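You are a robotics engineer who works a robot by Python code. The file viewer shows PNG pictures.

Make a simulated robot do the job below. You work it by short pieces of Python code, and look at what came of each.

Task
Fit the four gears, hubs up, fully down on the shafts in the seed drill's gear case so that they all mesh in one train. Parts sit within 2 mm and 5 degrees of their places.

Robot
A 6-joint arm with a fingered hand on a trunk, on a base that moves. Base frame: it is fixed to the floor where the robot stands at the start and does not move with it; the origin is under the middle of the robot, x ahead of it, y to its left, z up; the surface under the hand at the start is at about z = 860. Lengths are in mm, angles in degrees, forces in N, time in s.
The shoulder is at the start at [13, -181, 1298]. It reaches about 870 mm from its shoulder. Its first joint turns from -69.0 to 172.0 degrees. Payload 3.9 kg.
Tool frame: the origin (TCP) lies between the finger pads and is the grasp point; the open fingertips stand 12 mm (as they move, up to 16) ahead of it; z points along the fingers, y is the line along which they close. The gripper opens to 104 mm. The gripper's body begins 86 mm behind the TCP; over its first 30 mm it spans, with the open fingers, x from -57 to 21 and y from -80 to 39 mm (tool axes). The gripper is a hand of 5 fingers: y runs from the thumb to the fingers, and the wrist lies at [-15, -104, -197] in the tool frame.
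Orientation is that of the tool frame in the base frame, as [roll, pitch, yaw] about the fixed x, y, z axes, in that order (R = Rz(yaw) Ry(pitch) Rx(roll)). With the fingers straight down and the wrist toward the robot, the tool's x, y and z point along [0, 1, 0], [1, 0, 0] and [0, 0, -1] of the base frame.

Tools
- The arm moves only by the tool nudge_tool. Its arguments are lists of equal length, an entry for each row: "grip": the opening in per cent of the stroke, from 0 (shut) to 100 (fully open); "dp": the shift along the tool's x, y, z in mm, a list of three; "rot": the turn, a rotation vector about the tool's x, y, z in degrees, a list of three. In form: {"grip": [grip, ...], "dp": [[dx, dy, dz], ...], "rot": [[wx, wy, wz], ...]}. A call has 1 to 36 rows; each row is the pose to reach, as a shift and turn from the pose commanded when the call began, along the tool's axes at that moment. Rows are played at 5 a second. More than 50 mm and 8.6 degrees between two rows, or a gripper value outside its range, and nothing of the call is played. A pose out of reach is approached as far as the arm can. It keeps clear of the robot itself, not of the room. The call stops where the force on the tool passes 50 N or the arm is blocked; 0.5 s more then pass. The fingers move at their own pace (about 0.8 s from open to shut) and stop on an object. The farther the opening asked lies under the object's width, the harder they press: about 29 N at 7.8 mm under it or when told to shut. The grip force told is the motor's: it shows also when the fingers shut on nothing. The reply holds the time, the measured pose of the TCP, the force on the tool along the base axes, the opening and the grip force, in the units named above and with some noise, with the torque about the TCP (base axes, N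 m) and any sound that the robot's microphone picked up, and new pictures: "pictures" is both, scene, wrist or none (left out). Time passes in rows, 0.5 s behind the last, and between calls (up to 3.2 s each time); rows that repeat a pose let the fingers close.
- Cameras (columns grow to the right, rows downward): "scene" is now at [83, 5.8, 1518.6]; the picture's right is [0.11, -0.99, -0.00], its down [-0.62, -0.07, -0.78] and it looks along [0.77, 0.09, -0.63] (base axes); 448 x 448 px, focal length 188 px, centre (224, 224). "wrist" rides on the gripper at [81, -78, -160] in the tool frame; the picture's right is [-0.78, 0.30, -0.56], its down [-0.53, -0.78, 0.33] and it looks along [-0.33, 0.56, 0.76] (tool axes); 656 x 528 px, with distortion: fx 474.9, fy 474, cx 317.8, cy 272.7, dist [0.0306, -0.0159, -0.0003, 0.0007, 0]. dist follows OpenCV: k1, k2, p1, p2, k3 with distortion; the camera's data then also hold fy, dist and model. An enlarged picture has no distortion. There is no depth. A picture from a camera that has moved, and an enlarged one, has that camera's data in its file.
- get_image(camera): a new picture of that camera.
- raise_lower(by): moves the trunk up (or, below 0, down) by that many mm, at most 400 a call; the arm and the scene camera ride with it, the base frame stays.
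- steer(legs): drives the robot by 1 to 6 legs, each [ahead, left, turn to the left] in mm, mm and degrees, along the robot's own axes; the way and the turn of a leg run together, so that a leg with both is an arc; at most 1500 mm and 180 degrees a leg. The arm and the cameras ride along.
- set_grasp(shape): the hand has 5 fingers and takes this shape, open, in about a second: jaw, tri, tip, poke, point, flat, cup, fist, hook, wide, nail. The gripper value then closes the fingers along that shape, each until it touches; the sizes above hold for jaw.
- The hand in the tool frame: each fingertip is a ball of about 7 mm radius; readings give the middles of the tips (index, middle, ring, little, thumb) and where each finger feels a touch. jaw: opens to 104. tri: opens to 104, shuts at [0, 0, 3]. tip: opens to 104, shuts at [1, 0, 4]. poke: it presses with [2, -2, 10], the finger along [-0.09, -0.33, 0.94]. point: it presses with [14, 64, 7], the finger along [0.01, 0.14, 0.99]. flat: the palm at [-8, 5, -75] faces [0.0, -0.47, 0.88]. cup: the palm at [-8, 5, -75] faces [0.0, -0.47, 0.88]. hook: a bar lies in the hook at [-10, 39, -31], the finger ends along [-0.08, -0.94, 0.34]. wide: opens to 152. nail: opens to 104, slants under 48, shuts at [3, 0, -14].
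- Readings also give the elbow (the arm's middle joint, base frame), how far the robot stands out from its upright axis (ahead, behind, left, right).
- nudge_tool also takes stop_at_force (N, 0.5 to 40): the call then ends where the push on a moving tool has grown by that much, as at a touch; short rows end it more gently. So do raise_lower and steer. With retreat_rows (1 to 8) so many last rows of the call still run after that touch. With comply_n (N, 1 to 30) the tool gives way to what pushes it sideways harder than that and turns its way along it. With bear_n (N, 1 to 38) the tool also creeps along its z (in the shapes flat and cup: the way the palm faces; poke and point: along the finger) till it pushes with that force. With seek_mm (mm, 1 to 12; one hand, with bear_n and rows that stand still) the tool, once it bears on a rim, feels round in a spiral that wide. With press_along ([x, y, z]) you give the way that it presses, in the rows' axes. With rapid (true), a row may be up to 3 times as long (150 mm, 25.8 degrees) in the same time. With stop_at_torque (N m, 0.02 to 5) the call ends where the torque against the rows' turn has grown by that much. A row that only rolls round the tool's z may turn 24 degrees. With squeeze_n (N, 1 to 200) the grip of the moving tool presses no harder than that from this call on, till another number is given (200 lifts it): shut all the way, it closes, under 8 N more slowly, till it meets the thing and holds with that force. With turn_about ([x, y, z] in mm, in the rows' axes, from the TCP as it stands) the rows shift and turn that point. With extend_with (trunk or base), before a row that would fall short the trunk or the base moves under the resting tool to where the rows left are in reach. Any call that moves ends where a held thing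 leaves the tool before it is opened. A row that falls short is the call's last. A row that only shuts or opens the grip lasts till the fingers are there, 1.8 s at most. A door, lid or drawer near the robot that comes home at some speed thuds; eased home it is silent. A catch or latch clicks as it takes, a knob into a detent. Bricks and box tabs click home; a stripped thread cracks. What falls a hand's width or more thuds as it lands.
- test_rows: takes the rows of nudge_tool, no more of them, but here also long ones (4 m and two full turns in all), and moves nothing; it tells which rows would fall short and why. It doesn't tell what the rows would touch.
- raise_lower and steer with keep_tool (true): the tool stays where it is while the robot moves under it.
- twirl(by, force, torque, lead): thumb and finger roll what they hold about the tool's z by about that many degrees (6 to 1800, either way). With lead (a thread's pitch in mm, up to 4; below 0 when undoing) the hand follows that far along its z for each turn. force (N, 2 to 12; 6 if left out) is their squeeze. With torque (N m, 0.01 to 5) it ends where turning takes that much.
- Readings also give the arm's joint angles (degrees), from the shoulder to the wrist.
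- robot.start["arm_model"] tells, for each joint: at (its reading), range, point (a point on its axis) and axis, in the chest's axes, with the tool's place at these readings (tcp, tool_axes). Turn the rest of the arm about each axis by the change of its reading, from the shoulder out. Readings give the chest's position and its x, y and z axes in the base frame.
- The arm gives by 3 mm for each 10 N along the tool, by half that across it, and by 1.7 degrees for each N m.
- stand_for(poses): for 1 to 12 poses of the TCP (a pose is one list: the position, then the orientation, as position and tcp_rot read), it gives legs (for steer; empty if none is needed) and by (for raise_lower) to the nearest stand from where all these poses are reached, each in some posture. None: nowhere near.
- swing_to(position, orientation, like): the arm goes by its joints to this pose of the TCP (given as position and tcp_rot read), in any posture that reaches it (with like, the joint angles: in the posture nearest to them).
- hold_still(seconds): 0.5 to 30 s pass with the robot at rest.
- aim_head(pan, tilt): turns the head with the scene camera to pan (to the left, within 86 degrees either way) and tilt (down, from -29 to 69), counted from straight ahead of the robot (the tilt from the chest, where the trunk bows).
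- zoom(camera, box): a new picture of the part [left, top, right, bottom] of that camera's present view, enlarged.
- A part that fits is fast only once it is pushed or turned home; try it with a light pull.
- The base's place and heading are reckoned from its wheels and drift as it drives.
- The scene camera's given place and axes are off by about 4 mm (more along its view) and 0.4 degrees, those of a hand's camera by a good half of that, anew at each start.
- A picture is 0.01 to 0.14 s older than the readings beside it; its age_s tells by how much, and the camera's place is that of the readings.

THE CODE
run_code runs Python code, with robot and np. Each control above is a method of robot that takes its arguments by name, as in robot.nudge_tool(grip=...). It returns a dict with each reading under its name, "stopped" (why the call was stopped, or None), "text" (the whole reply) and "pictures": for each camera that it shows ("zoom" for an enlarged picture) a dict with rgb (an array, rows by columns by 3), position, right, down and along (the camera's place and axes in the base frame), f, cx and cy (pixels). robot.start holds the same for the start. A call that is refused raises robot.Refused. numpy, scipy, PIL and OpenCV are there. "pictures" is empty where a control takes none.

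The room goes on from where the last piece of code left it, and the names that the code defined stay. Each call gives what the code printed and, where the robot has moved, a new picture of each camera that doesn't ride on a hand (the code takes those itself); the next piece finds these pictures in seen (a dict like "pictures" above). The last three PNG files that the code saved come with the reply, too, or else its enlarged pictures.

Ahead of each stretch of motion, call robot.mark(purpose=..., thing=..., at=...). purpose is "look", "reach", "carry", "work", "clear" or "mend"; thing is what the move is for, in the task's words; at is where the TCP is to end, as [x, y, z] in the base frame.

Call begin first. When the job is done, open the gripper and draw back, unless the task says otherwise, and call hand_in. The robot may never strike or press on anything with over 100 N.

Request:
begin()

```text
The code runs in /workdir/runs/start0.
t: 0.0
position: [498.6, -182.7, 1066.2]
tcp_rot: [-179.8, -0.2, 90.0]
wrist_force: [0.4, 0.7, 0.4]
wrist_torque: [0.01, 0.0, 0.02]
opening: 103.5
grasp_force: 0.2
shape: jaw
fingertips: [[5.6, 58.3, 2.8], [-10.7, 58.9, 4.0], [-28.3, 59.1, -0.1], [-43.4, 57.1, -18.2], [-0.5, -59.1, 2.5]]
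joint angles: [31.3, 18.7, 0.0, 114.1, -160.7, 106.6, -172.2]
elbow: [200.2, -287.3, 1047.2]
trunk travel left (down, up): [-400.0, 57.0]
robot x, y, heading: [1.0, 0.1, -0.1]
stands out: [575.0, 284.0, 284.0, 352.0]
chest position: [-25.4, -2.8, 1296.2]
chest axes: [[0.9999, 0.0, -0.0108], [0.0, 1.0, 0.0024], [0.0108, -0.0024, 0.9999]]
head pan, tilt: [6.2, 38.2]
at 0 s; pictures: scene
```

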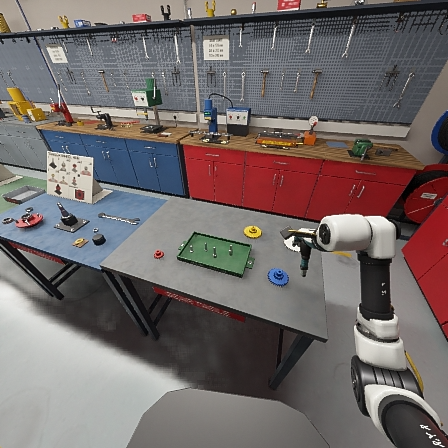

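```python
from PIL import Image
print(robot.start.keys())
print(robot.start['arm_model'])
for k,v in robot.start['pictures'].items():
    print(k,{a:b for a,b in v.items() if a!='rgb'})
z1=robot.zoom(camera='scene',box=[140,200,320,310])
print(z1['text'])
print({a:b for a,b in z1['pictures']['zoom'].items() if a!='rgb'}, z1['pictures']['zoom']['rgb'].shape)
z2=robot.zoom(camera='scene',box=[175,215,255,295])
w=robot.get_image(camera='wrist')
print({a:b for a,b in w['pictures']['wrist'].items() if a!='rgb'})
Image.fromarray(z1['pictures']['zoom']['rgb']).save('z1.png')
Image.fromarray(z2['pictures']['zoom']['rgb']).save('z2.png')
Image.fromarray(w['pictures']['wrist']['rgb']).save('w.png')
```

```text
dict_keys(['stopped', 'text', 't', 'position', 'tcp_rot', 'wrist_force', 'wrist_torque', 'opening', 'grasp_force', 'shape', 'fingertips', 'joint angles', 'elbow', 'trunk travel left (down, up)', 'robot x, y, heading', 'stands out', 'chest position', 'chest axes', 'head pan, tilt', 'pictures', 'arm_model'])
{'at': [31.32, 18.68, 0.0, 114.07, -160.65, 106.56, -172.22], 'range': [[-66.0, 170.0], [-23.0, 147.0], [0.0, 0.0], [2.0, 144.0], [-164.0, 164.0], [-115.0, 115.0], [-172.0, 172.0]], 'point': [[38.6, -108.4, 1.3], [38.6, -178.1, 1.5], [87.6, -210.1, -78.7], [227.3, -284.8, -250.3], [307.3, -280.7, -188.0], [419.9, -192.2, -27.4], [453.4, -192.4, -71.0]], 'axis': [[0.0, -1.0, 0.0024], [-0.8538, -0.0012, -0.5207], [0.0, 0.0, 0.0], [-0.1668, -0.9466, 0.2758], [0.5784, 0.1326, 0.8049], [-0.1071, 0.9905, -0.0862], [0.6104, -0.0029, -0.7921]], 'slides': [False, False, False, False, False, False, False], 'tcp': [526.4, -177.9, -223.6], 'tool_axes': [[0.0001, 1.0, -0.0036], [0.9999, -0.0001, 0.0107], [0.0107, -0.0036, -0.9999]]}
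scene {'position': array([  83. ,    5.8, 1518.6]), 'right': array([ 0.1088, -0.9941, -0.0036]), 'down': array([-0.6237, -0.0655, -0.7789]), 'along': array([ 0.774 ,  0.087 , -0.6272]), 'f': 188.2, 'cx': 224.0, 'cy': 224.0, 'age_s': 0.029}
wrist {'position': array([ 421.4, -103.6, 1224.7]), 'right': array([ 0.2969, -0.777 ,  0.555 ]), 'down': array([-0.7768, -0.5345, -0.3329]), 'along': array([ 0.5553, -0.3323, -0.7624]), 'f': 474.9, 'cx': 317.8, 'cy': 272.7, 'fy': 474.0, 'dist': array([ 0.0306, -0.0159, -0.0003,  0.0007,  0.    ]), 'model': 'radial', 'age_s': 0.043}
2.49 times; it has an f, cx and cy of its own
{'position': array([  83. ,    5.8, 1518.6]), 'right': array([ 0.1088, -0.9941, -0.0036]), 'down': array([-0.6237, -0.0655, -0.7789]), 'along': array([ 0.774 ,  0.087 , -0.6272]), 'f': 468.4, 'cx': 209.1, 'cy': 146.8, 'age_s': 0.029} (448, 448, 3)
{'position': array([ 421.4, -103.6, 1224.7]), 'right': array([ 0.2969, -0.777 ,  0.555 ]), 'down': array([-0.7768, -0.5345, -0.3329]), 'along': array([ 0.5553, -0.3323, -0.7624]), 'f': 474.9, 'cx': 317.8, 'cy': 272.7, 'fy': 474.0, 'dist': array([ 0.0306, -0.0159, -0.0003,  0.0007,  0.    ]), 'model': 'radial', 'age_s': 0.043}
at 0 s; pictures: z1.png, z2.png, w.png
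```

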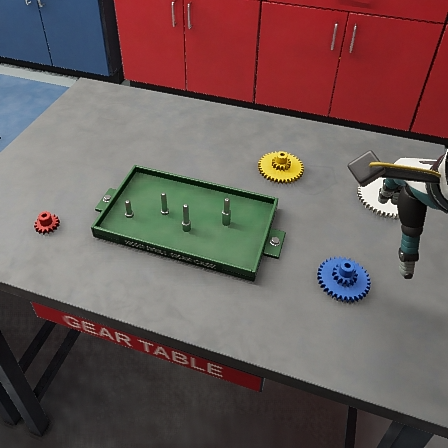

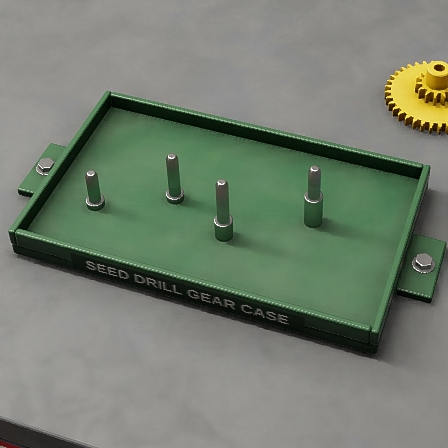

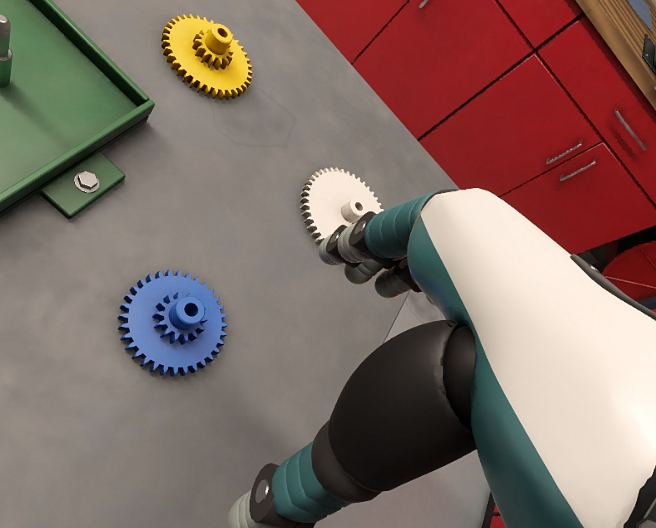

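```python
import cv2, pickle
from scipy.spatial.transform import Rotation as Rot
def zoom(cam,cx,cy,half):
    r=robot.zoom(camera=cam,box=[cx-half,cy-half,cx+half,cy+half])
    return r['pictures']['zoom']
def info(p): return {a:(np.round(b,4).tolist() if isinstance(b,np.ndarray) else b) for a,b in p.items() if a!='rgb'}
def proj(p,X):
    X=np.atleast_2d(np.array(X,float))-p['position']
    x=X@p['right'];y=X@p['down'];z=X@p['along']
    x=x/z;y=y/z
    if 'dist' in p and p['dist'] is not None:
        k1,k2,p1,p2,k3=p['dist'];r2=x*x+y*y
        rad=1+k1*r2+k2*r2*r2+k3*r2**3
        x,y=x*rad+2*p1*x*y+p2*(r2+2*x*x), y*rad+p1*(r2+2*y*y)+2*p2*x*y
    return np.stack([p['cx']+p['f']*x,p['cy']+p.get('fy',p['f'])*y],-1)
def ray(p,u,v):
    x=(u-p['cx'])/p['f'];y=(v-p['cy'])/p.get('fy',p['f'])
    if 'dist' in p and p['dist'] is not None:
        k1,k2,p1,p2,k3=p['dist'];x0,y0=x,y
        for _ in range(10):
            r2=x*x+y*y;rad=1+k1*r2+k2*r2*r2+k3*r2**3
            x,y=(x0-(2*p1*x*y+p2*(r2+2*x*x)))/rad,(y0-(p1*(r2+2*y*y)+2*p2*x*y))/rad
    d=p['along']+x*p['right']+y*p['down']
    return d/np.linalg.norm(d)
def hit(p,u,v,z):
    d=ray(p,u,v);return p['position']+d*(z-p['position'][2])/d[2]
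def tri(obs):
    A=np.zeros((3,3));b=np.zeros(3)
    for p,u,v in obs:
        d=ray(p,u,v);M=np.eye(3)-np.outer(d,d);A+=M;b+=M@p['position']
    X=np.linalg.solve(A,b)
    return X,[np.round(proj(p,X)[0]-[u,v],1).tolist() for p,u,v in obs]
def save(p,name,s=2):
    im=p['rgb'] if isinstance(p,dict) else p
    if s!=1: im=cv2.resize(im,None,fx=s,fy=s,interpolation=cv2.INTER_CUBIC)
    Image.fromarray(im).save(name)
S={}
S['case']=zoom('scene',215,252,37)
S['red']=zoom('scene',159,254,20)
S['blue']=zoom('scene',278,277,20)
S['yellow']=zoom('scene',253,232,20)
S['white']=zoom('scene',294,243,20)
for k in S: print(k,info(S[k]),S[k]['rgb'].shape)
save(S['case'],'a.png',2)
save(np.vstack([np.hstack([S['red']['rgb'],S['blue']['rgb']]),np.hstack([S['yellow']['rgb'],S['white']['rgb']])]),'b.png',1)
W0={}
W0['full']=robot.get_image(camera='wrist')['pictures']['wrist']
W0['blue']=zoom('wrist',173,322,62)
W0['yellow']=zoom('wrist',207,60,58)
W0['white']=zoom('wrist',342,208,58)
W0['case']=zoom('wrist',80,110,110)
for k in W0: print(k,info(W0[k]),W0[k]['rgb'].shape)
save(np.vstack([np.hstack([W0['blue']['rgb'],W0['yellow']['rgb']]),np.hstack([W0['white']['rgb'],W0['case']['rgb']])]),'c.png',1)
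```

```text
case {'position': [83.0, 5.8, 1518.6], 'right': [0.1088, -0.9941, -0.0036], 'down': [-0.6237, -0.0655, -0.7789], 'along': [0.774, 0.087, -0.6272], 'f': 1139.4, 'cx': 278.5, 'cy': 54.5, 'age_s': 0.029} (448, 448, 3)
red {'position': [83.0, 5.8, 1518.6], 'right': [0.1088, -0.9941, -0.0036], 'down': [-0.6237, -0.0655, -0.7789], 'along': [0.774, 0.087, -0.6272], 'f': 2107.9, 'cx': 952.0, 'cy': -112.0, 'age_s': 0.029} (448, 448, 3)
blue {'position': [83.0, 5.8, 1518.6], 'right': [0.1088, -0.9941, -0.0036], 'down': [-0.6237, -0.0655, -0.7789], 'along': [0.774, 0.087, -0.6272], 'f': 2107.9, 'cx': -380.8, 'cy': -369.6, 'age_s': 0.029} (448, 448, 3)
yellow {'position': [83.0, 5.8, 1518.6], 'right': [0.1088, -0.9941, -0.0036], 'down': [-0.6237, -0.0655, -0.7789], 'along': [0.774, 0.087, -0.6272], 'f': 2107.9, 'cx': -100.8, 'cy': 134.4, 'age_s': 0.029} (448, 448, 3)
white {'position': [83.0, 5.8, 1518.6], 'right': [0.1088, -0.9941, -0.0036], 'down': [-0.6237, -0.0655, -0.7789], 'along': [0.774, 0.087, -0.6272], 'f': 2107.9, 'cx': -560.0, 'cy': 11.2, 'age_s': 0.029} (448, 448, 3)
Traceback (most recent call last):
  File "code2", line 52, in <module>
    W0['case']=zoom('wrist',80,110,110)
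               ~~~~^^^^^^^^^^^^^^^^^^^^
  File "code2", line 5, in zoom
    r=robot.zoom(camera=cam,box=[cx-half,cy-half,cx+half,cy+half])
Refused: -30 is not a number from 0 to 656
at 0 s; pictures: a.png, b.png
```

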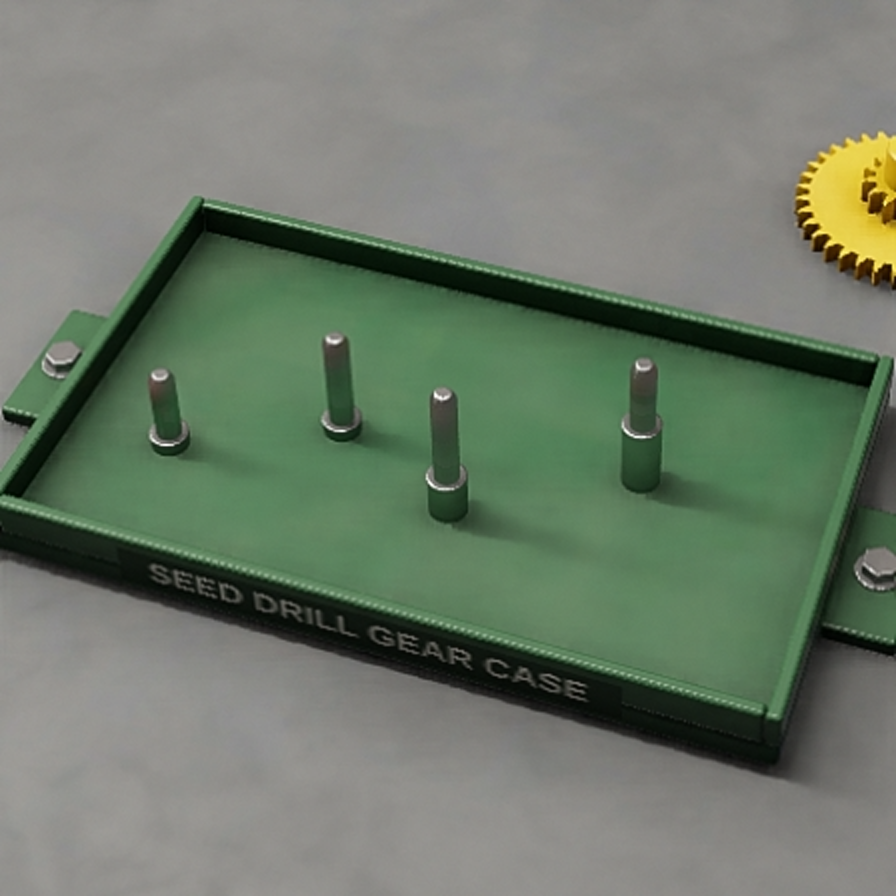

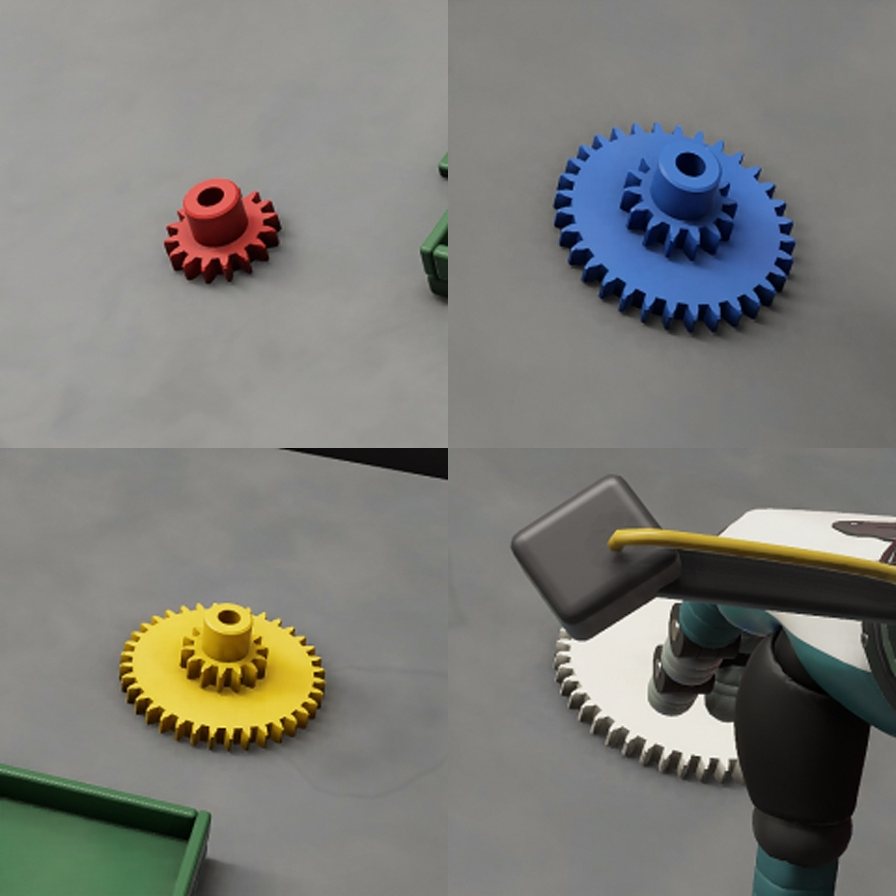

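```python
W0['case']=zoom('wrist',110,110,110)
for k in W0: print(k,info(W0[k]),W0[k]['rgb'].shape)
save(W0['blue'],'a.png',1.5)
save(W0['yellow'],'b.png',1.5)
save(np.hstack([W0['white']['rgb'],W0['case']['rgb']]),'c.png',1)
```

```text
full {'position': [421.4, -103.6, 1224.7], 'right': [0.2969, -0.777, 0.555], 'down': [-0.7768, -0.5345, -0.3329], 'along': [0.5553, -0.3323, -0.7624], 'f': 474.9, 'cx': 317.8, 'cy': 272.7, 'fy': 474.0, 'dist': [0.0306, -0.0159, -0.0003, 0.0007, 0.0], 'model': 'radial', 'age_s': 0.043} (528, 656, 3)
blue {'position': [421.4, -103.6, 1224.7], 'right': [0.2969, -0.777, 0.555], 'down': [-0.7768, -0.5345, -0.3329], 'along': [0.5553, -0.3323, -0.7624], 'f': 2019.5, 'cx': 941.4, 'cy': 53.8, 'age_s': 0.043} (527, 656, 3)
yellow {'position': [421.4, -103.6, 1224.7], 'right': [0.2969, -0.777, 0.555], 'down': [-0.7768, -0.5345, -0.3329], 'along': [0.5553, -0.3323, -0.7624], 'f': 2181.5, 'cx': 834.0, 'cy': 1234.9, 'age_s': 0.043} (527, 656, 3)
white {'position': [421.4, -103.6, 1224.7], 'right': [0.2969, -0.777, 0.555], 'down': [-0.7768, -0.5345, -0.3329], 'along': [0.5553, -0.3323, -0.7624], 'f': 2159.7, 'cx': 217.9, 'cy': 557.8, 'age_s': 0.043} (527, 656, 3)
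case {'position': [421.4, -103.6, 1224.7], 'right': [0.2969, -0.777, 0.555], 'down': [-0.7768, -0.5345, -0.3329], 'along': [0.5553, -0.3323, -0.7624], 'f': 1146.7, 'cx': 817.1, 'cy': 653.5, 'age_s': 0.043} (527, 656, 3)
at 0 s; pictures: a.png, b.png, c.png
```

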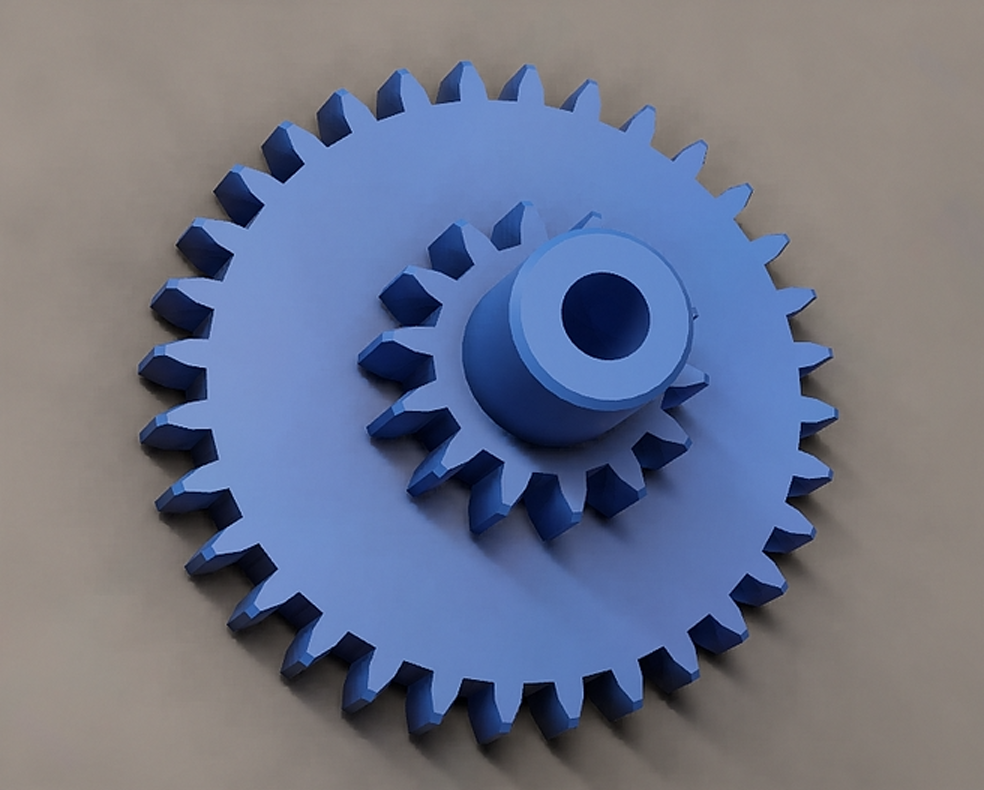

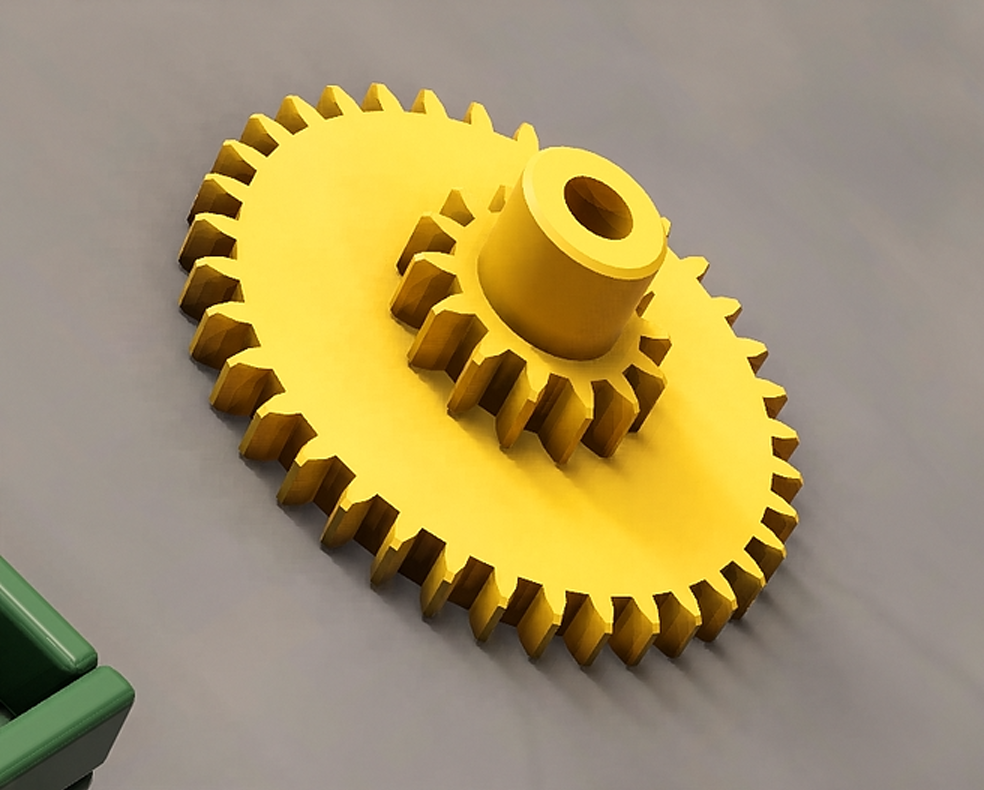

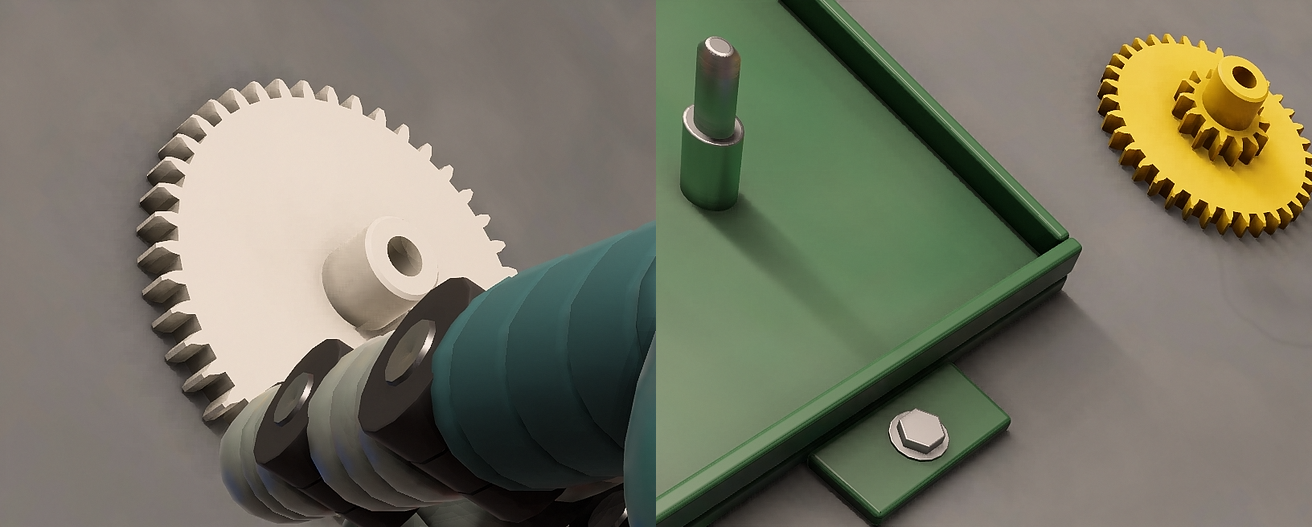

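```python
print('blue',tri([(S['blue'],240,164),(W0['blue'],403.3,210.7)]))
print('yellow',tri([(S['yellow'],229,169),(W0['yellow'],398.7,138)]))
print('shaft4',tri([(S['case'],322.3,182),(W0['case'],61,46)]))
print('bolt',tri([(S['case'],438.5,281.5),(W0['case'],265,428)]))
print('corner',tri([(S['case'],444,180),(W0['case'],418,244)]))
S['c1']=zoom('scene',197,247,14)
S['c2']=zoom('scene',211,251,14)
S['c3']=zoom('scene',231,251,14)
save(np.hstack([S['c1']['rgb'],S['c2']['rgb'],S['c3']['rgb']]),'a.png',1.3)
```

```text
blue (array([ 562.14595271, -159.30840616,  908.21500974]), [[2.1, 0.7], [-3.1, -2.7]])
yellow (array([835.8651509 , -61.21984068, 897.8559209 ]), [[-0.9, 5.4], [7.3, -8.7]])
shaft4 (array([659.18157653,  38.97911426, 934.45543963]), [[0.7, 3.1], [1.7, -8.3]])
bolt (array([627.40221818, -49.17520845, 875.74216444]), [[1.5, 2.0], [-1.1, -5.3]])
corner (array([713.2507961 , -51.49114229, 892.5451377 ]), [[0.8, 2.4], [1.0, -5.4]])
at 0 s; pictures: a.png
```

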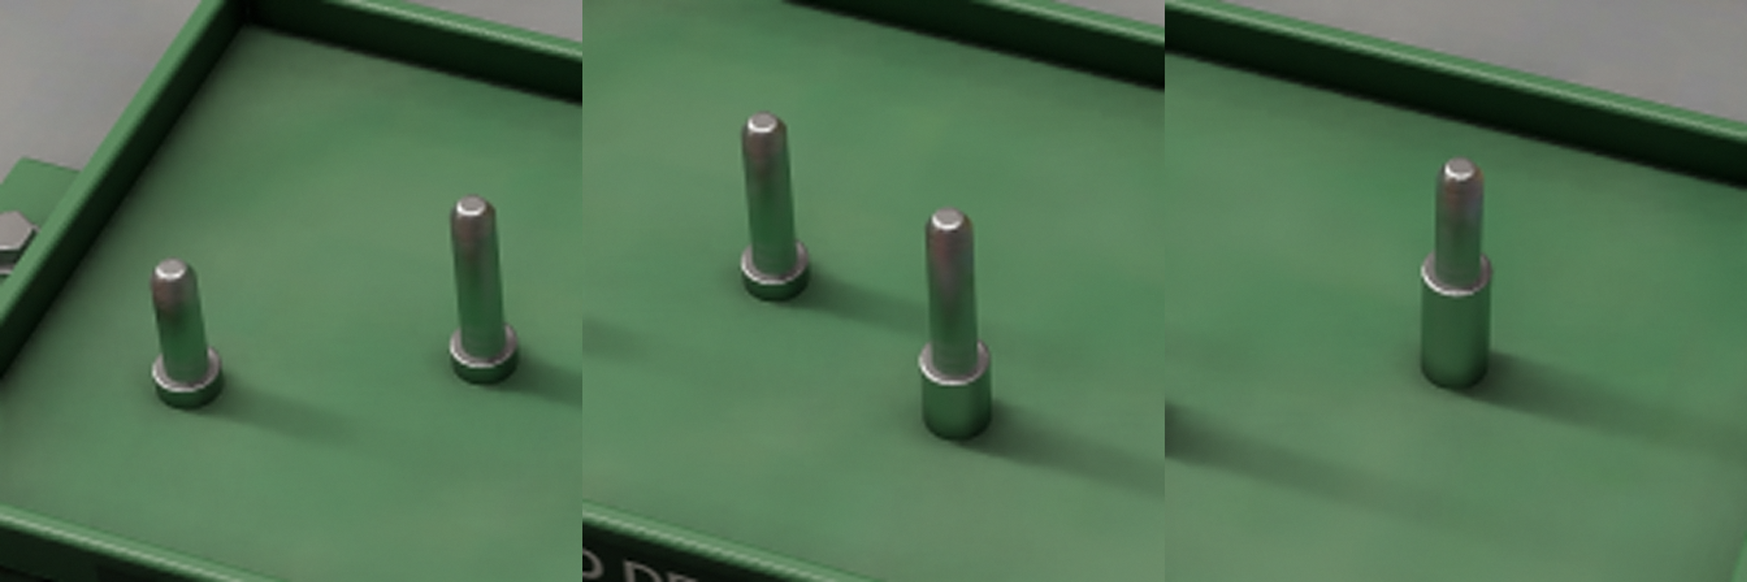

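```python
from scipy.optimize import least_squares
np.set_printoptions(precision=2,suppress=True,linewidth=160)
def pole(p,base,top,zb):
    B=hit(p,*base,zb); d=ray(p,*top)
    t=((B-p['position'])[:2]@d[:2])/(d[:2]@d[:2]); T=p['position']+t*d
    return B,T
# shoulder ring centres and tops in the 1.3x montage
def m(i,u,v): return (u/1.3-448*i,v/1.3)
sh={1:(S['c1'],m(0,188,385),m(0,170,268)),2:(S['c1'],m(0,484,360),m(0,470,206)),3:(S['c2'],m(1,957,415),m(1,946,219)),4:(S['c3'],m(2,1454,364),m(2,1459,168))}
P={}
for k,(p,b,t) in sh.items():
    B,T=pole(p,b,t,870);P[k]=B;print(k,B,T)
for a,b in((1,2),(2,3),(3,4),(2,4),(1,3)): print(a,b,np.linalg.norm(P[a]-P[b]))
print('red',hit(S['red'],211,196,890),'blue',hit(S['blue'],240,164,902),'yellow',hit(S['yellow'],229,169,902),'white',hit(W0['white'],404,256,890))
sc=robot.start['pictures']['scene']
for n,(u,v) in dict(nl=(101,265),nr=(327,337),fl=(171,197),fr=(321,224)).items(): print(n,hit(sc,u,v,860))
AM=robot.start['arm_model']
q0=np.array(AM['at']);PT=np.array(AM['point']);AX=np.array(AM['axis']);RG=np.array(AM['range'])
T0=np.array(AM['tcp']);R0=np.array(AM['tool_axes']).T
print(R0)
def fk(q):
    R=np.eye(3);t=np.zeros(3);pts=[]
    for i in range(7):
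        pts.append(R@PT[i]+t)
        if i==2: continue
        Ri=Rot.from_rotvec(np.radians(q[i]-q0[i])*AX[i]/np.linalg.norm(AX[i])).as_matrix()
        t=R@(PT[i]-Ri@PT[i])+t;R=R@Ri
    return R@T0+t,R@R0,np.array(pts)
idx=[0,1,3,4,5,6]
def ik(p,R,qs,chest,CA=np.eye(3)):
    pc=CA.T@(np.array(p)-chest);Rc=CA.T@R
    def f(x):
        q=np.zeros(7);q[idx]=x;a,b,_=fk(q)
        return np.r_[a-pc,200*Rot.from_matrix(b@Rc.T).as_rotvec()]
    s=least_squares(f,np.array(qs)[idx]);q=np.zeros(7);q[idx]=s.x
    return q,np.linalg.norm(s.fun)
def Rdown(yaw): return Rot.from_euler('xyz',[180,0,yaw],degrees=True).as_matrix()
ch=np.array(robot.start['chest position']);CA=np.array(robot.start['chest axes']).T
print(ik(robot.start['position'],Rot.from_euler('xyz',robot.start['tcp_rot'],degrees=True).as_matrix(),q0,ch,CA))
for yaw in (60,75,90,105,120,135,150):
    print(yaw,ik([562,-159,900],Rdown(yaw),q0,ch,CA))
```

```text
1 [664.95 221.51 870.  ] [665.   221.36 907.05]
2 [679.43 156.99 870.  ] [679.43 157.   918.45]
3 [643.4  110.32 870.  ] [643.36 110.56 930.75]
4 [665.63  40.16 870.  ] [665.62  40.29 930.81]
1 2 66.12436834361262
2 3 58.95825093739789
3 4 73.59724296143467
2 4 117.64342256428925
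1 3 113.25575460786511
red [630.77 368.55 890.  ] blue [ 567.17 -160.3   902.  ] yellow [834.59 -61.21 902.  ] white [ 766.81 -266.21  890.  ]
nl [553.01 604.64 860.  ]
nr [ 358.64 -292.26  860.  ]
fl [1149.22  487.61  860.  ]
fr [ 952.06 -439.55  860.  ]
[[ 0.    1.    0.01]
 [ 1.   -0.   -0.  ]
 [-0.    0.01 -1.  ]]
(array([  31.37,   19.4 ,    0.  ,  113.68, -159.69,  106.31, -171.84]), np.float64(1.2115633560464716e-13))
60 (array([  23.83,   -0.39,    0.  ,   93.41, -197.99,   83.84, -153.32]), np.float64(2.4789398062780124e-11))
75 (array([  22.98,    4.4 ,    0.  ,   92.99, -184.75,   79.52, -166.01]), np.float64(1.2892408347866062e-12))
90 (array([  23.25,    8.77,    0.  ,   90.22, -171.23,   75.9 , -179.96]), np.float64(5.259604454359498e-13))
105 (array([  24.59,   12.07,    0.  ,   85.42, -158.35,   73.86, -195.7 ]), np.float64(1.9089666086709374e-13))
120 (array([  27.04,   14.06,    0.  ,   78.99, -147.15,   74.34, -212.74]), np.float64(1.772986230387452e-11))
135 (array([  30.62,   14.89,    0.  ,   71.26, -138.75,   77.55, -229.99]), np.float64(1.7348344995333556e-13))
150 (array([  35.31,   14.82,    0.  ,   62.32, -133.82,   82.78, -246.72]), np.float64(1.1991003575006181e-12))
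at 0 s; pictures: none, as the robot has not moved
```

```python
def ortho(p,c,z,half=60,s=5):
    n=int(2*half*s)
    jj,ii=np.meshgrid(np.arange(n),np.arange(n))
    X=np.stack([c[0]+half-(ii+.5)/s,c[1]+half-(jj+.5)/s,np.full(ii.shape,z)],-1).reshape(-1,3)
    uv=proj(p,X).reshape(n,n,2).astype(np.float32)-0.5
    return cv2.remap(p['rgb'],uv[...,0],uv[...,1],cv2.INTER_CUBIC)
def rings(im,rs,s=5):
    im=im.copy();n=im.shape[0]
    for r in rs: cv2.circle(im,(int((n/2-.5)*16),int((n/2-.5)*16)),int(r*s*16),(255,0,255),1,cv2.LINE_AA,4)
    return im
cb=hit(W0['blue'],403.3,210.7,902);cy=hit(W0['yellow'],398.7,138,902);cw=hit(W0['white'],404,256,890);cr=hit(S['red'],211,196,890)
print(cb,cy,cw,cr)
save(np.vstack([np.hstack([rings(ortho(W0['blue'],cb,870),[42.5]),rings(ortho(W0['yellow'],cy,870),[47.5])]),np.hstack([rings(ortho(W0['white'],cw,870),[57.5]),rings(ortho(S['red'],cr,870,30,10),[22.5],10)])]),'a.png',1)
save(np.vstack([np.hstack([rings(ortho(W0['blue'],cb,882,30,10),[20,11],10),rings(ortho(W0['yellow'],cy,882,30,10),[20,11],10)]),np.hstack([rings(ortho(W0['blue'],cb,902,30,10),[5,11],10),rings(ortho(W0['yellow'],cy,902,30,10),[5,11],10)])]),'b.png',1)
```

```text
[ 564.74 -161.1   902.  ] [826.81 -61.76 902.  ] [ 766.81 -266.21  890.  ] [630.77 368.55 890.  ]
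at 0 s; pictures: a.png, b.png
```

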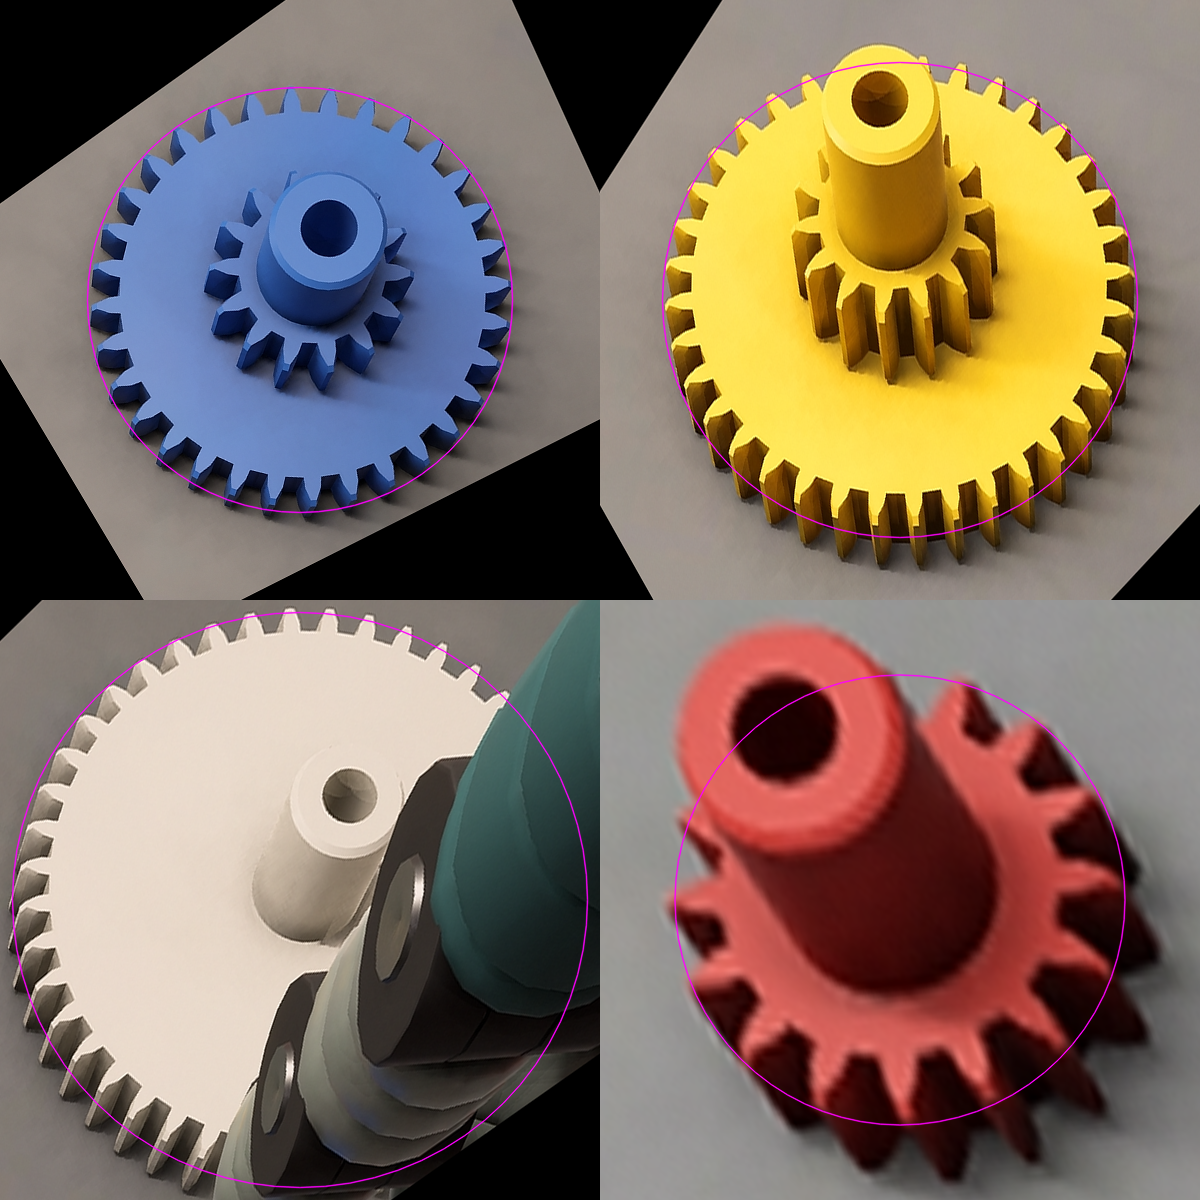

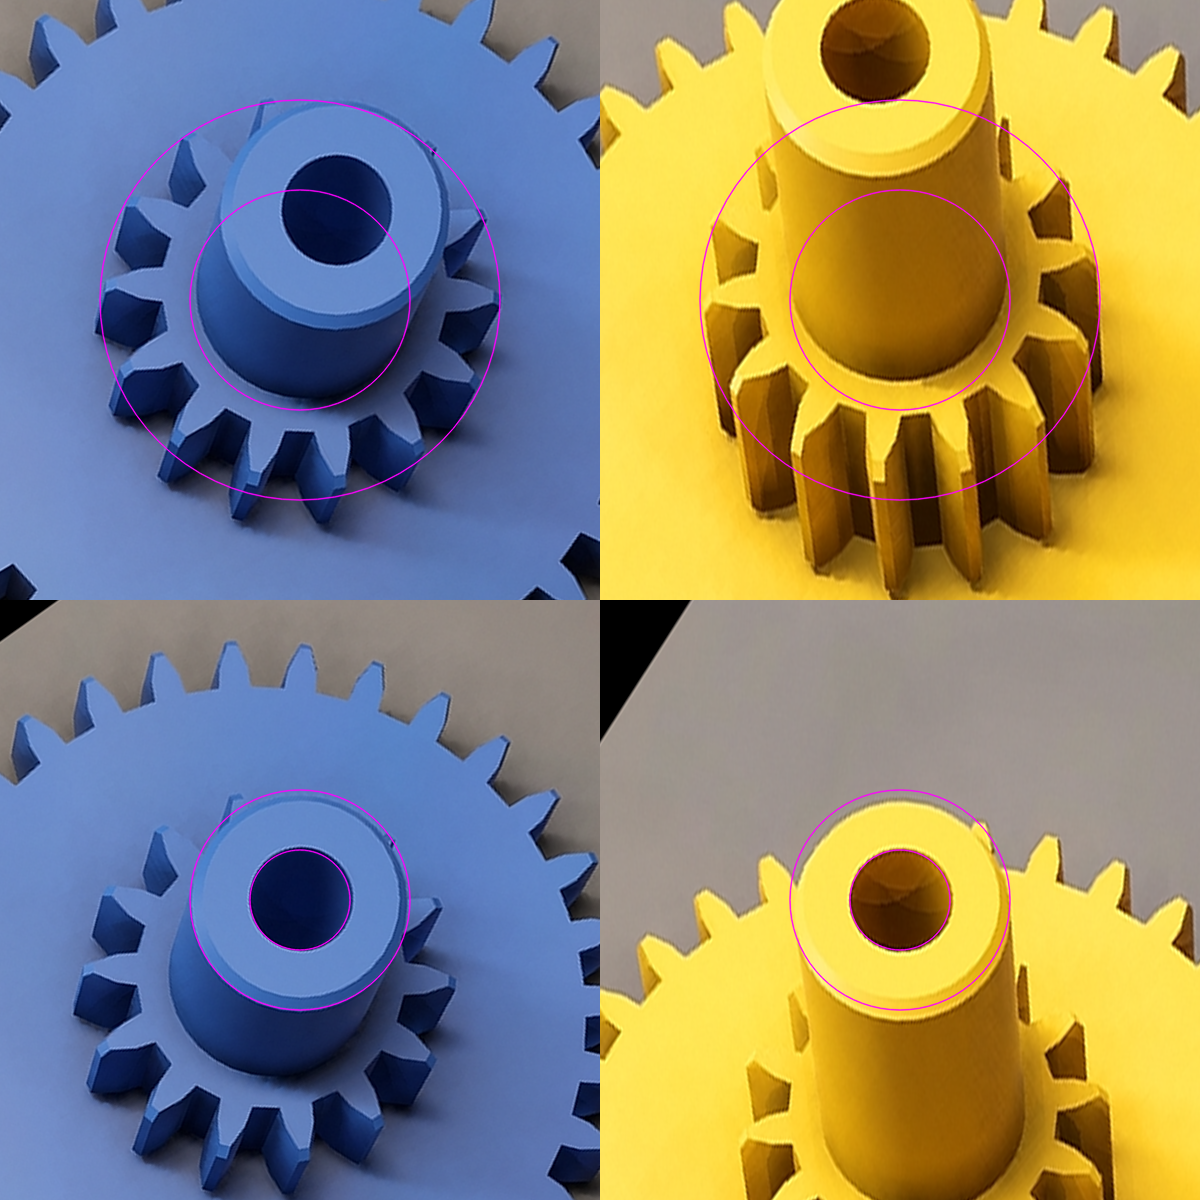

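```python
TG=dict(yellow=[830,-61,898],red=[631,368,886],blue=[565,-161,898],white=[767,-266,886],s1=[665,221,902],s2=[679,157,914],s3=[643,110,926],s4=[666,40,926])
poses=[v+[180,0,90] for v in TG.values()]+[[830,-61,1000,180,0,90],[679,157,1040,180,0,90],[767,-266,1000,180,0,90]]
print(robot.stand_for(poses=poses)['text'])
def Rz(a): return Rot.from_euler('z',a,degrees=True).as_matrix()
def margin(q): return np.min(np.minimum(q-RG[:,0],RG[:,1]-q)[idx])
qf=np.array([40,10,0,70,10,-70,0.])
def evalstand(bx,by,h,dz,yaws=(75,90,105,120),verbose=True):
    c=Rz(h)@np.array([-25.4,-2.8,1296.2+dz])+[bx,by,0];A=Rz(h)@CA
    print('stand',bx,by,h,dz,'edge dist',412-(bx*.977-by*.212))
    for k,v in TG.items():
        s=k.ljust(7)
        for y in yaws:
            q,e=ik(v,Rdown(y),qf,c,A);el=A@fk(q)[2][3]+c
            s+=f' | {y}: '+(f'{np.round(q[idx]).astype(int).tolist()} ez{el[2]:.0f}' if e<.5 else f'short {e:.0f}')
        print(s)
evalstand(90,130,20,-100,(75,90,105))
evalstand(100,130,30,-60,(75,90,105))
evalstand(130,170,0,-130,(75,90,105))
```

```text
legs: None
by: None
stand 90 130 20 -100 edge dist 351.63
yellow  | 75: [46, 17, 64, -3, -78, 26] ez998 | 90: [45, 21, 67, 9, -76, 11] ez999 | 105: [46, 24, 66, 21, -76, -5] ez1007
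red     | 75: [41, -38, 57, -59, -80, 54] ez1016 | 90: [37, -38, 65, -52, -75, 35] ez1005 | 105: [36, -37, 71, -42, -74, 17] ez997
blue    | 75: short 30 | 90: short 47 | 105: short 61
white   | 75: [25, 48, 77, 29, -72, 26] ez1007 | 90: [24, 52, 76, 42, -68, 9] ez1021 | 105: [28, 53, 70, 55, -68, -12] ez1034
s1      | 75: [34, -26, 83, -46, -87, 34] ez966 | 90: [33, -24, 88, -36, -86, 18] ez957 | 105: [32, -21, 92, -24, -87, 3] ez950
s2      | 75: [34, -18, 90, -38, -92, 29] ez950 | 90: [33, -15, 95, -27, -91, 15] ez942 | 105: [32, -11, 98, -14, -93, 2] ez937
s3      | 75: [29, -16, 104, -36, -98, 22] ez930 | 90: [28, -12, 108, -24, -99, 10] ez922 | 105: [27, -7, 112, -10, -101, 1] ez917
s4      | 75: [28, -1, 107, -22, -102, 25] ez918 | 90: [27, 4, 111, -8, -101, 15] ez914 | 105: [26, 11, 113, 8, -101, 8] ez915
stand 100 130 30 -60 edge dist 341.86
yellow  | 75: [29, 32, 77, 7, -78, 37] ez1007 | 90: [27, 37, 79, 20, -73, 23] ez1013 | 105: [27, 41, 78, 33, -70, 7] ez1025
red     | 75: [34, -30, 66, -56, -81, 56] ez1014 | 90: [31, -29, 74, -49, -76, 38] ez1003 | 105: [29, -28, 79, -38, -75, 20] ez995
blue    | 75: short 68 | 90: short 86 | 105: short 104
white   | 75: short 4 | 90: short 8 | 105: short 3
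s1      | 75: [27, -16, 91, -41, -89, 39] ez964 | 90: [25, -13, 97, -31, -87, 24] ez955 | 105: [24, -10, 101, -18, -87, 11] ez948
s2      | 75: [25, -6, 99, -31, -94, 36] ez949 | 90: [23, -3, 104, -20, -93, 23] ez942 | 105: [21, 2, 107, -7, -92, 12] ez939
s3      | 75: [18, -3, 112, -28, -100, 33] ez931 | 90: [16, 3, 117, -15, -99, 23] ez926 | 105: [14, 10, 120, 0, -98, 16] ez927
s4      | 75: [14, 16, 116, -10, -102, 40] ez934 | 90: [10, 24, 120, 4, -97, 35] ez943 | 105: [6, 34, 122, 20, -90, 30] ez967
stand 130 170 0 -130 edge dist 321.03
yellow  | 75: [56, -3, 55, -12, -75, 16] ez1006 | 90: [57, 0, 57, 0, -76, 0] ez1007 | 105: [59, 3, 54, 12, -77, -16] ez1018
red     | 75: [27, -60, 59, -76, -71, 44] ez1031 | 90: [-48, -114, 74, -166, -18, 52] ez1235 | 105: [24, -60, 71, -56, -67, 2] ez1028
blue    | 75: [12, 28, 128, 17, -102, 28] ez887 | 90: [-32, 108, 129, 34, -37, 81] ez1239 | 105: [5, 53, 127, 51, -79, 16] ez972
white   | 75: [49, 22, 65, 13, -77, 5] ez984 | 90: [50, 25, 62, 25, -77, -12] ez996 | 105: [55, 27, 55, 35, -79, -29] ez1018
s1      | 75: [29, -48, 81, -59, -78, 21] ez989 | 90: [29, -47, 86, -47, -79, 3] ez983 | 105: [31, -44, 90, -35, -84, -13] ez975
s2      | 75: [33, -40, 87, -49, -85, 15] ez969 | 90: [33, -37, 92, -37, -87, -1] ez962 | 105: [35, -34, 94, -25, -92, -14] ez955
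s3      | 75: [29, -39, 100, -48, -90, 6] ez957 | 90: [30, -36, 104, -36, -94, -8] ez948 | 105: [32, -31, 107, -22, -100, -19] ez939
s4      | 75: [34, -24, 101, -34, -97, 6] ez931 | 90: [34, -20, 105, -20, -100, -5] ez924 | 105: [35, -15, 106, -6, -104, -14] ez919
at 0 s; pictures: scene
```

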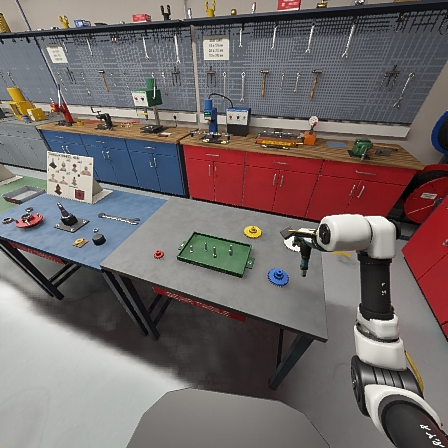

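```python
import time
AXn=AX/np.maximum(np.linalg.norm(AX,axis=1,keepdims=True),1e-9)
def rod(a,t):
    K=np.array([[0,-a[2],a[1]],[a[2],0,-a[0]],[-a[1],a[0],0]]);return np.eye(3)+np.sin(t)*K+(1-np.cos(t))*K@K
def fkj(q):
    R=np.eye(3);t=np.zeros(3);pts=[];axs=[]
    for i in idx:
        pts.append(R@PT[i]+t);axs.append(R@AXn[i])
        Ri=rod(AXn[i],np.radians(q[i]-q0[i]));t=R@(PT[i]-Ri@PT[i])+t;R=R@Ri
    return R@T0+t,R@R0,np.array(pts),np.array(axs)
def ik2(p,R,qs,chest,A):
    pc=A.T@(np.array(p,float)-chest);Rc=A.T@R;q=np.array(qs,float).copy()
    for it in range(25):
        a,b,pts,axs=fkj(q)
        E=Rc@b.T;w=.5*np.array([E[2,1]-E[1,2],E[0,2]-E[2,0],E[1,0]-E[0,1]])
        e=np.r_[pc-a,200*w]
        if np.linalg.norm(e)<.2: break
        J=np.vstack([np.cross(axs,a-pts).T,200*axs.T])
        d=J.T@np.linalg.solve(J@J.T+25*np.eye(6),e);d*=min(1,.4/np.abs(d).max())
        q[idx]+=np.degrees(d)
    return q,np.linalg.norm(e),A@pts[2]+chest
def score(v,y,c,A,up=100):
    m=99
    for dz in (0,up):
        q,e,el=ik2([v[0],v[1],v[2]+dz],Rdown(y),qf,c,A)
        if e>.5: return -50,q
        mm=min(margin(q),q[3]-18,(el[2]-930)/2)
        m=min(m,mm)
        if dz==0: qq=q
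    return m,qq
t0=time.time();res=[]
for h in (15,30,45):
  for (sx,sy) in ((120,-120),(160,-120),(200,-120),(120,-60),(160,-60),(200,-60),(160,0),(200,0)):
    for dz in (0,-70):
        b=np.array([sx,sy,0])-Rz(h)@np.array([13,-181,0])
        ed=412-(b[0]*.977-b[1]*.212)
        if ed<320: continue
        c=Rz(h)@np.array([-25.4,-2.8,1296.2+dz])+b;A=Rz(h)@CA
        out={}
        for k in ('yellow','red','blue','white','s1','s4'):
            best=max((score(TG[k],y,c,A)[0],y) for y in (60,90,120))
            out[k]=(round(best[0]),best[1])
            if best[0]<-5: break
        res.append((min(v[0] for v in out.values()),h,b[:2].round(),dz,round(ed),out))
res.sort(key=lambda r:-r[0])
for r in res[:12]: print(r)
print(time.time()-t0)
```

```text
(1, 30, array([18., 30.]), -70, 401, {'yellow': (21, 90), 'red': (1, 120), 'blue': (1, 60), 'white': (38, 90), 's1': (14, 120), 's4': (12, 120)})
(-2, 30, array([58., 30.]), 0, 362, {'yellow': (33, 90), 'red': (-2, 120), 'blue': (8, 60), 'white': (50, 90), 's1': (10, 120), 's4': (17, 120)})
(-5, 30, array([98., 90.]), 0, 335, {'yellow': (38, 120), 'red': (-5, 120)})
(-7, 30, array([98., 30.]), 0, 322, {'yellow': (35, 120), 'red': (-7, 120)})
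(-7, 30, array([98., 90.]), -70, 335, {'yellow': (29, 120), 'red': (-7, 120)})
(-8, 15, array([61., 51.]), 0, 364, {'yellow': (-8, 90)})
(-9, 30, array([98., 30.]), -70, 322, {'yellow': (26, 120), 'red': (-9, 120)})
(-9, 45, array([-17.,  -1.]), 0, 429, {'yellow': (1, 90), 'red': (-9, 120)})
(-12, 15, array([ 61., 111.]), 0, 376, {'yellow': (1, 90), 'red': (-12, 120)})
(-12, 30, array([18., 30.]), 0, 401, {'yellow': (-3, 90), 'red': (-12, 120)})
(-14, 15, array([ 61., 111.]), -70, 376, {'yellow': (22, 90), 'red': (-14, 120)})
(-15, 15, array([61., 51.]), -70, 364, {'yellow': (20, 90), 'red': (-15, 120)})
2.0993845462799072
at 0 s; pictures: none, as the robot has not moved
```

```python
def score(v,y,c,A,up=90):
    m=99
    for dz in (0,up):
        q,e,el=ik2([v[0],v[1],v[2]+dz],Rdown(y),qf,c,A)
        if e>.5: return -50,q
        over=(el[0]*.977-el[1]*.212)>412-70
        mm=min(margin(q),q[3]-18,(el[2]-930)/2 if over else 99)
        m=min(m,mm)
        if dz==0: qq=q
    return m,qq
t0=time.time();res=[]
for h in (25,32,40,48):
  for sx in (100,120,140,160,180):
   for sy in (-160,-130,-100,-70):
    for dz in (0,-40,-80):
        b=np.array([sx,sy,0])-Rz(h)@np.array([13,-181,0])
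        ed=412-(b[0]*.977-b[1]*.212)
        if ed<330: continue
        c=Rz(h)@np.array([-25.4,-2.8,1296.2+dz])+b;A=Rz(h)@CA
        out={}
        for k,ys in (('red',(105,120,135,150)),('blue',(45,60,75,90)),('yellow',(90,105)),('white',(75,90)),('s1',(105,120,135)),('s4',(90,105,120))):
            best=max((score(TG[k],y,c,A)[0],y) for y in ys)
            out[k]=(round(best[0]),best[1])
            if best[0]<0: break
        res.append((min(v[0] for v in out.values()),h,b[:2].round(),dz,round(ed),out))
res.sort(key=lambda r:-r[0])
for r in res[:14]: print(r)
print(time.time()-t0)
evalstand(40,20,32,-20,(60,90,120,135))
```

```text
(6, 32, array([33., 17.]), -40, 383, {'red': (7, 150), 'blue': (6, 60), 'yellow': (29, 105), 'white': (45, 90), 's1': (17, 135), 's4': (15, 120)})
(5, 25, array([12., 89.]), -80, 419, {'red': (6, 150), 'blue': (13, 60), 'yellow': (5, 90), 'white': (35, 75), 's1': (18, 135), 's4': (13, 120)})
(5, 32, array([13., 17.]), -40, 403, {'red': (6, 135), 'blue': (5, 60), 'yellow': (15, 90), 'white': (44, 90), 's1': (19, 135), 's4': (18, 120)})
(5, 32, array([53., 17.]), 0, 364, {'red': (5, 150), 'blue': (8, 60), 'yellow': (34, 105), 'white': (52, 90), 's1': (16, 135), 's4': (19, 120)})
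(4, 32, array([33., 17.]), 0, 383, {'red': (4, 135), 'blue': (9, 60), 'yellow': (21, 90), 'white': (49, 90), 's1': (17, 135), 's4': (21, 120)})
(3, 25, array([12., 59.]), -80, 413, {'red': (4, 150), 'blue': (15, 75), 'yellow': (3, 90), 'white': (38, 90), 's1': (15, 135), 's4': (13, 90)})
(3, 25, array([32., 89.]), 0, 400, {'red': (5, 150), 'blue': (19, 60), 'yellow': (3, 90), 'white': (33, 75), 's1': (17, 135), 's4': (22, 120)})
(3, 25, array([52., 89.]), 0, 380, {'red': (3, 150), 'blue': (13, 60), 'yellow': (24, 90), 'white': (42, 75), 's1': (15, 135), 's4': (20, 120)})
(3, 32, array([73., 17.]), 0, 344, {'red': (3, 150), 'blue': (7, 60), 'yellow': (39, 105), 'white': (52, 90), 's1': (14, 135), 's4': (17, 120)})
(3, 32, array([73., 47.]), 0, 351, {'red': (4, 150), 'blue': (3, 45), 'yellow': (40, 105), 'white': (54, 90), 's1': (17, 135), 's4': (19, 120)})
(2, 25, array([32., 59.]), -40, 393, {'red': (2, 150), 'blue': (5, 60), 'yellow': (16, 90), 'white': (42, 90), 's1': (14, 135), 's4': (16, 120)})
(2, 32, array([13., 47.]), 0, 409, {'red': (8, 150), 'blue': (3, 45), 'yellow': (2, 90), 'white': (38, 75), 's1': (22, 135), 's4': (24, 120)})
(2, 32, array([33., 47.]), 0, 390, {'red': (9, 150), 'blue': (2, 45), 'yellow': (23, 90), 'white': (46, 75), 's1': (21, 135), 's4': (22, 120)})
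(2, 32, array([53., 47.]), 0, 370, {'red': (6, 150), 'blue': (2, 45), 'yellow': (35, 90), 'white': (54, 90), 's1': (19, 135), 's4': (20, 120)})
11.094735622406006
stand 40 20 32 -20 edge dist 377.16
yellow  | 60: [53, 16, 33, -20, -64, 56] ez1108 | 90: [46, 22, 48, 3, -60, 20] ez1083 | 120: [50, 27, 43, 29, -60, -20] ez1109 | 135: short 1
red     | 60: short 35 | 90: short 3 | 120: [52, -20, 34, -26, -53, 24] ez1109 | 135: [53, -18, 37, -12, -54, 2] ez1107
blue    | 60: [-11, 36, 121, 0, -96, 74] ez1008 | 90: short 4 | 120: short 30 | 135: short 35
white   | 60: [21, 42, 69, 10, -70, 52] ez1055 | 90: [14, 50, 72, 35, -57, 22] ez1078 | 120: [21, 54, 62, 63, -58, -24] ez1104 | 135: [33, 52, 48, 69, -67, -50] ez1120
s1      | 60: [48, -16, 43, -46, -81, 76] ez1084 | 90: [39, -14, 62, -34, -72, 40] ez1045 | 120: [37, -9, 71, -11, -71, 5] ez1032 | 135: [38, -5, 72, 2, -73, -11] ez1034
s2      | 60: [42, -11, 58, -42, -85, 66] ez1053 | 90: [35, -8, 73, -27, -77, 33] ez1025 | 120: [34, -1, 80, -2, -76, 2] ez1017 | 135: [35, 3, 80, 11, -78, -13] ez1021
s3      | 60: [33, -10, 78, -42, -91, 58] ez1017 | 90: [27, -6, 90, -25, -84, 28] ez996 | 120: [26, 2, 96, 1, -84, 2] ez990 | 135: [26, 7, 96, 15, -86, -10] ez994
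s4      | 60: [30, -1, 84, -33, -93, 55] ez1003 | 90: [24, 6, 95, -13, -86, 28] ez987 | 120: [22, 15, 99, 14, -84, 4] ez992 | 135: [23, 20, 98, 28, -83, -9] ez1002
at 0 s; pictures: none, as the robot has not moved
```

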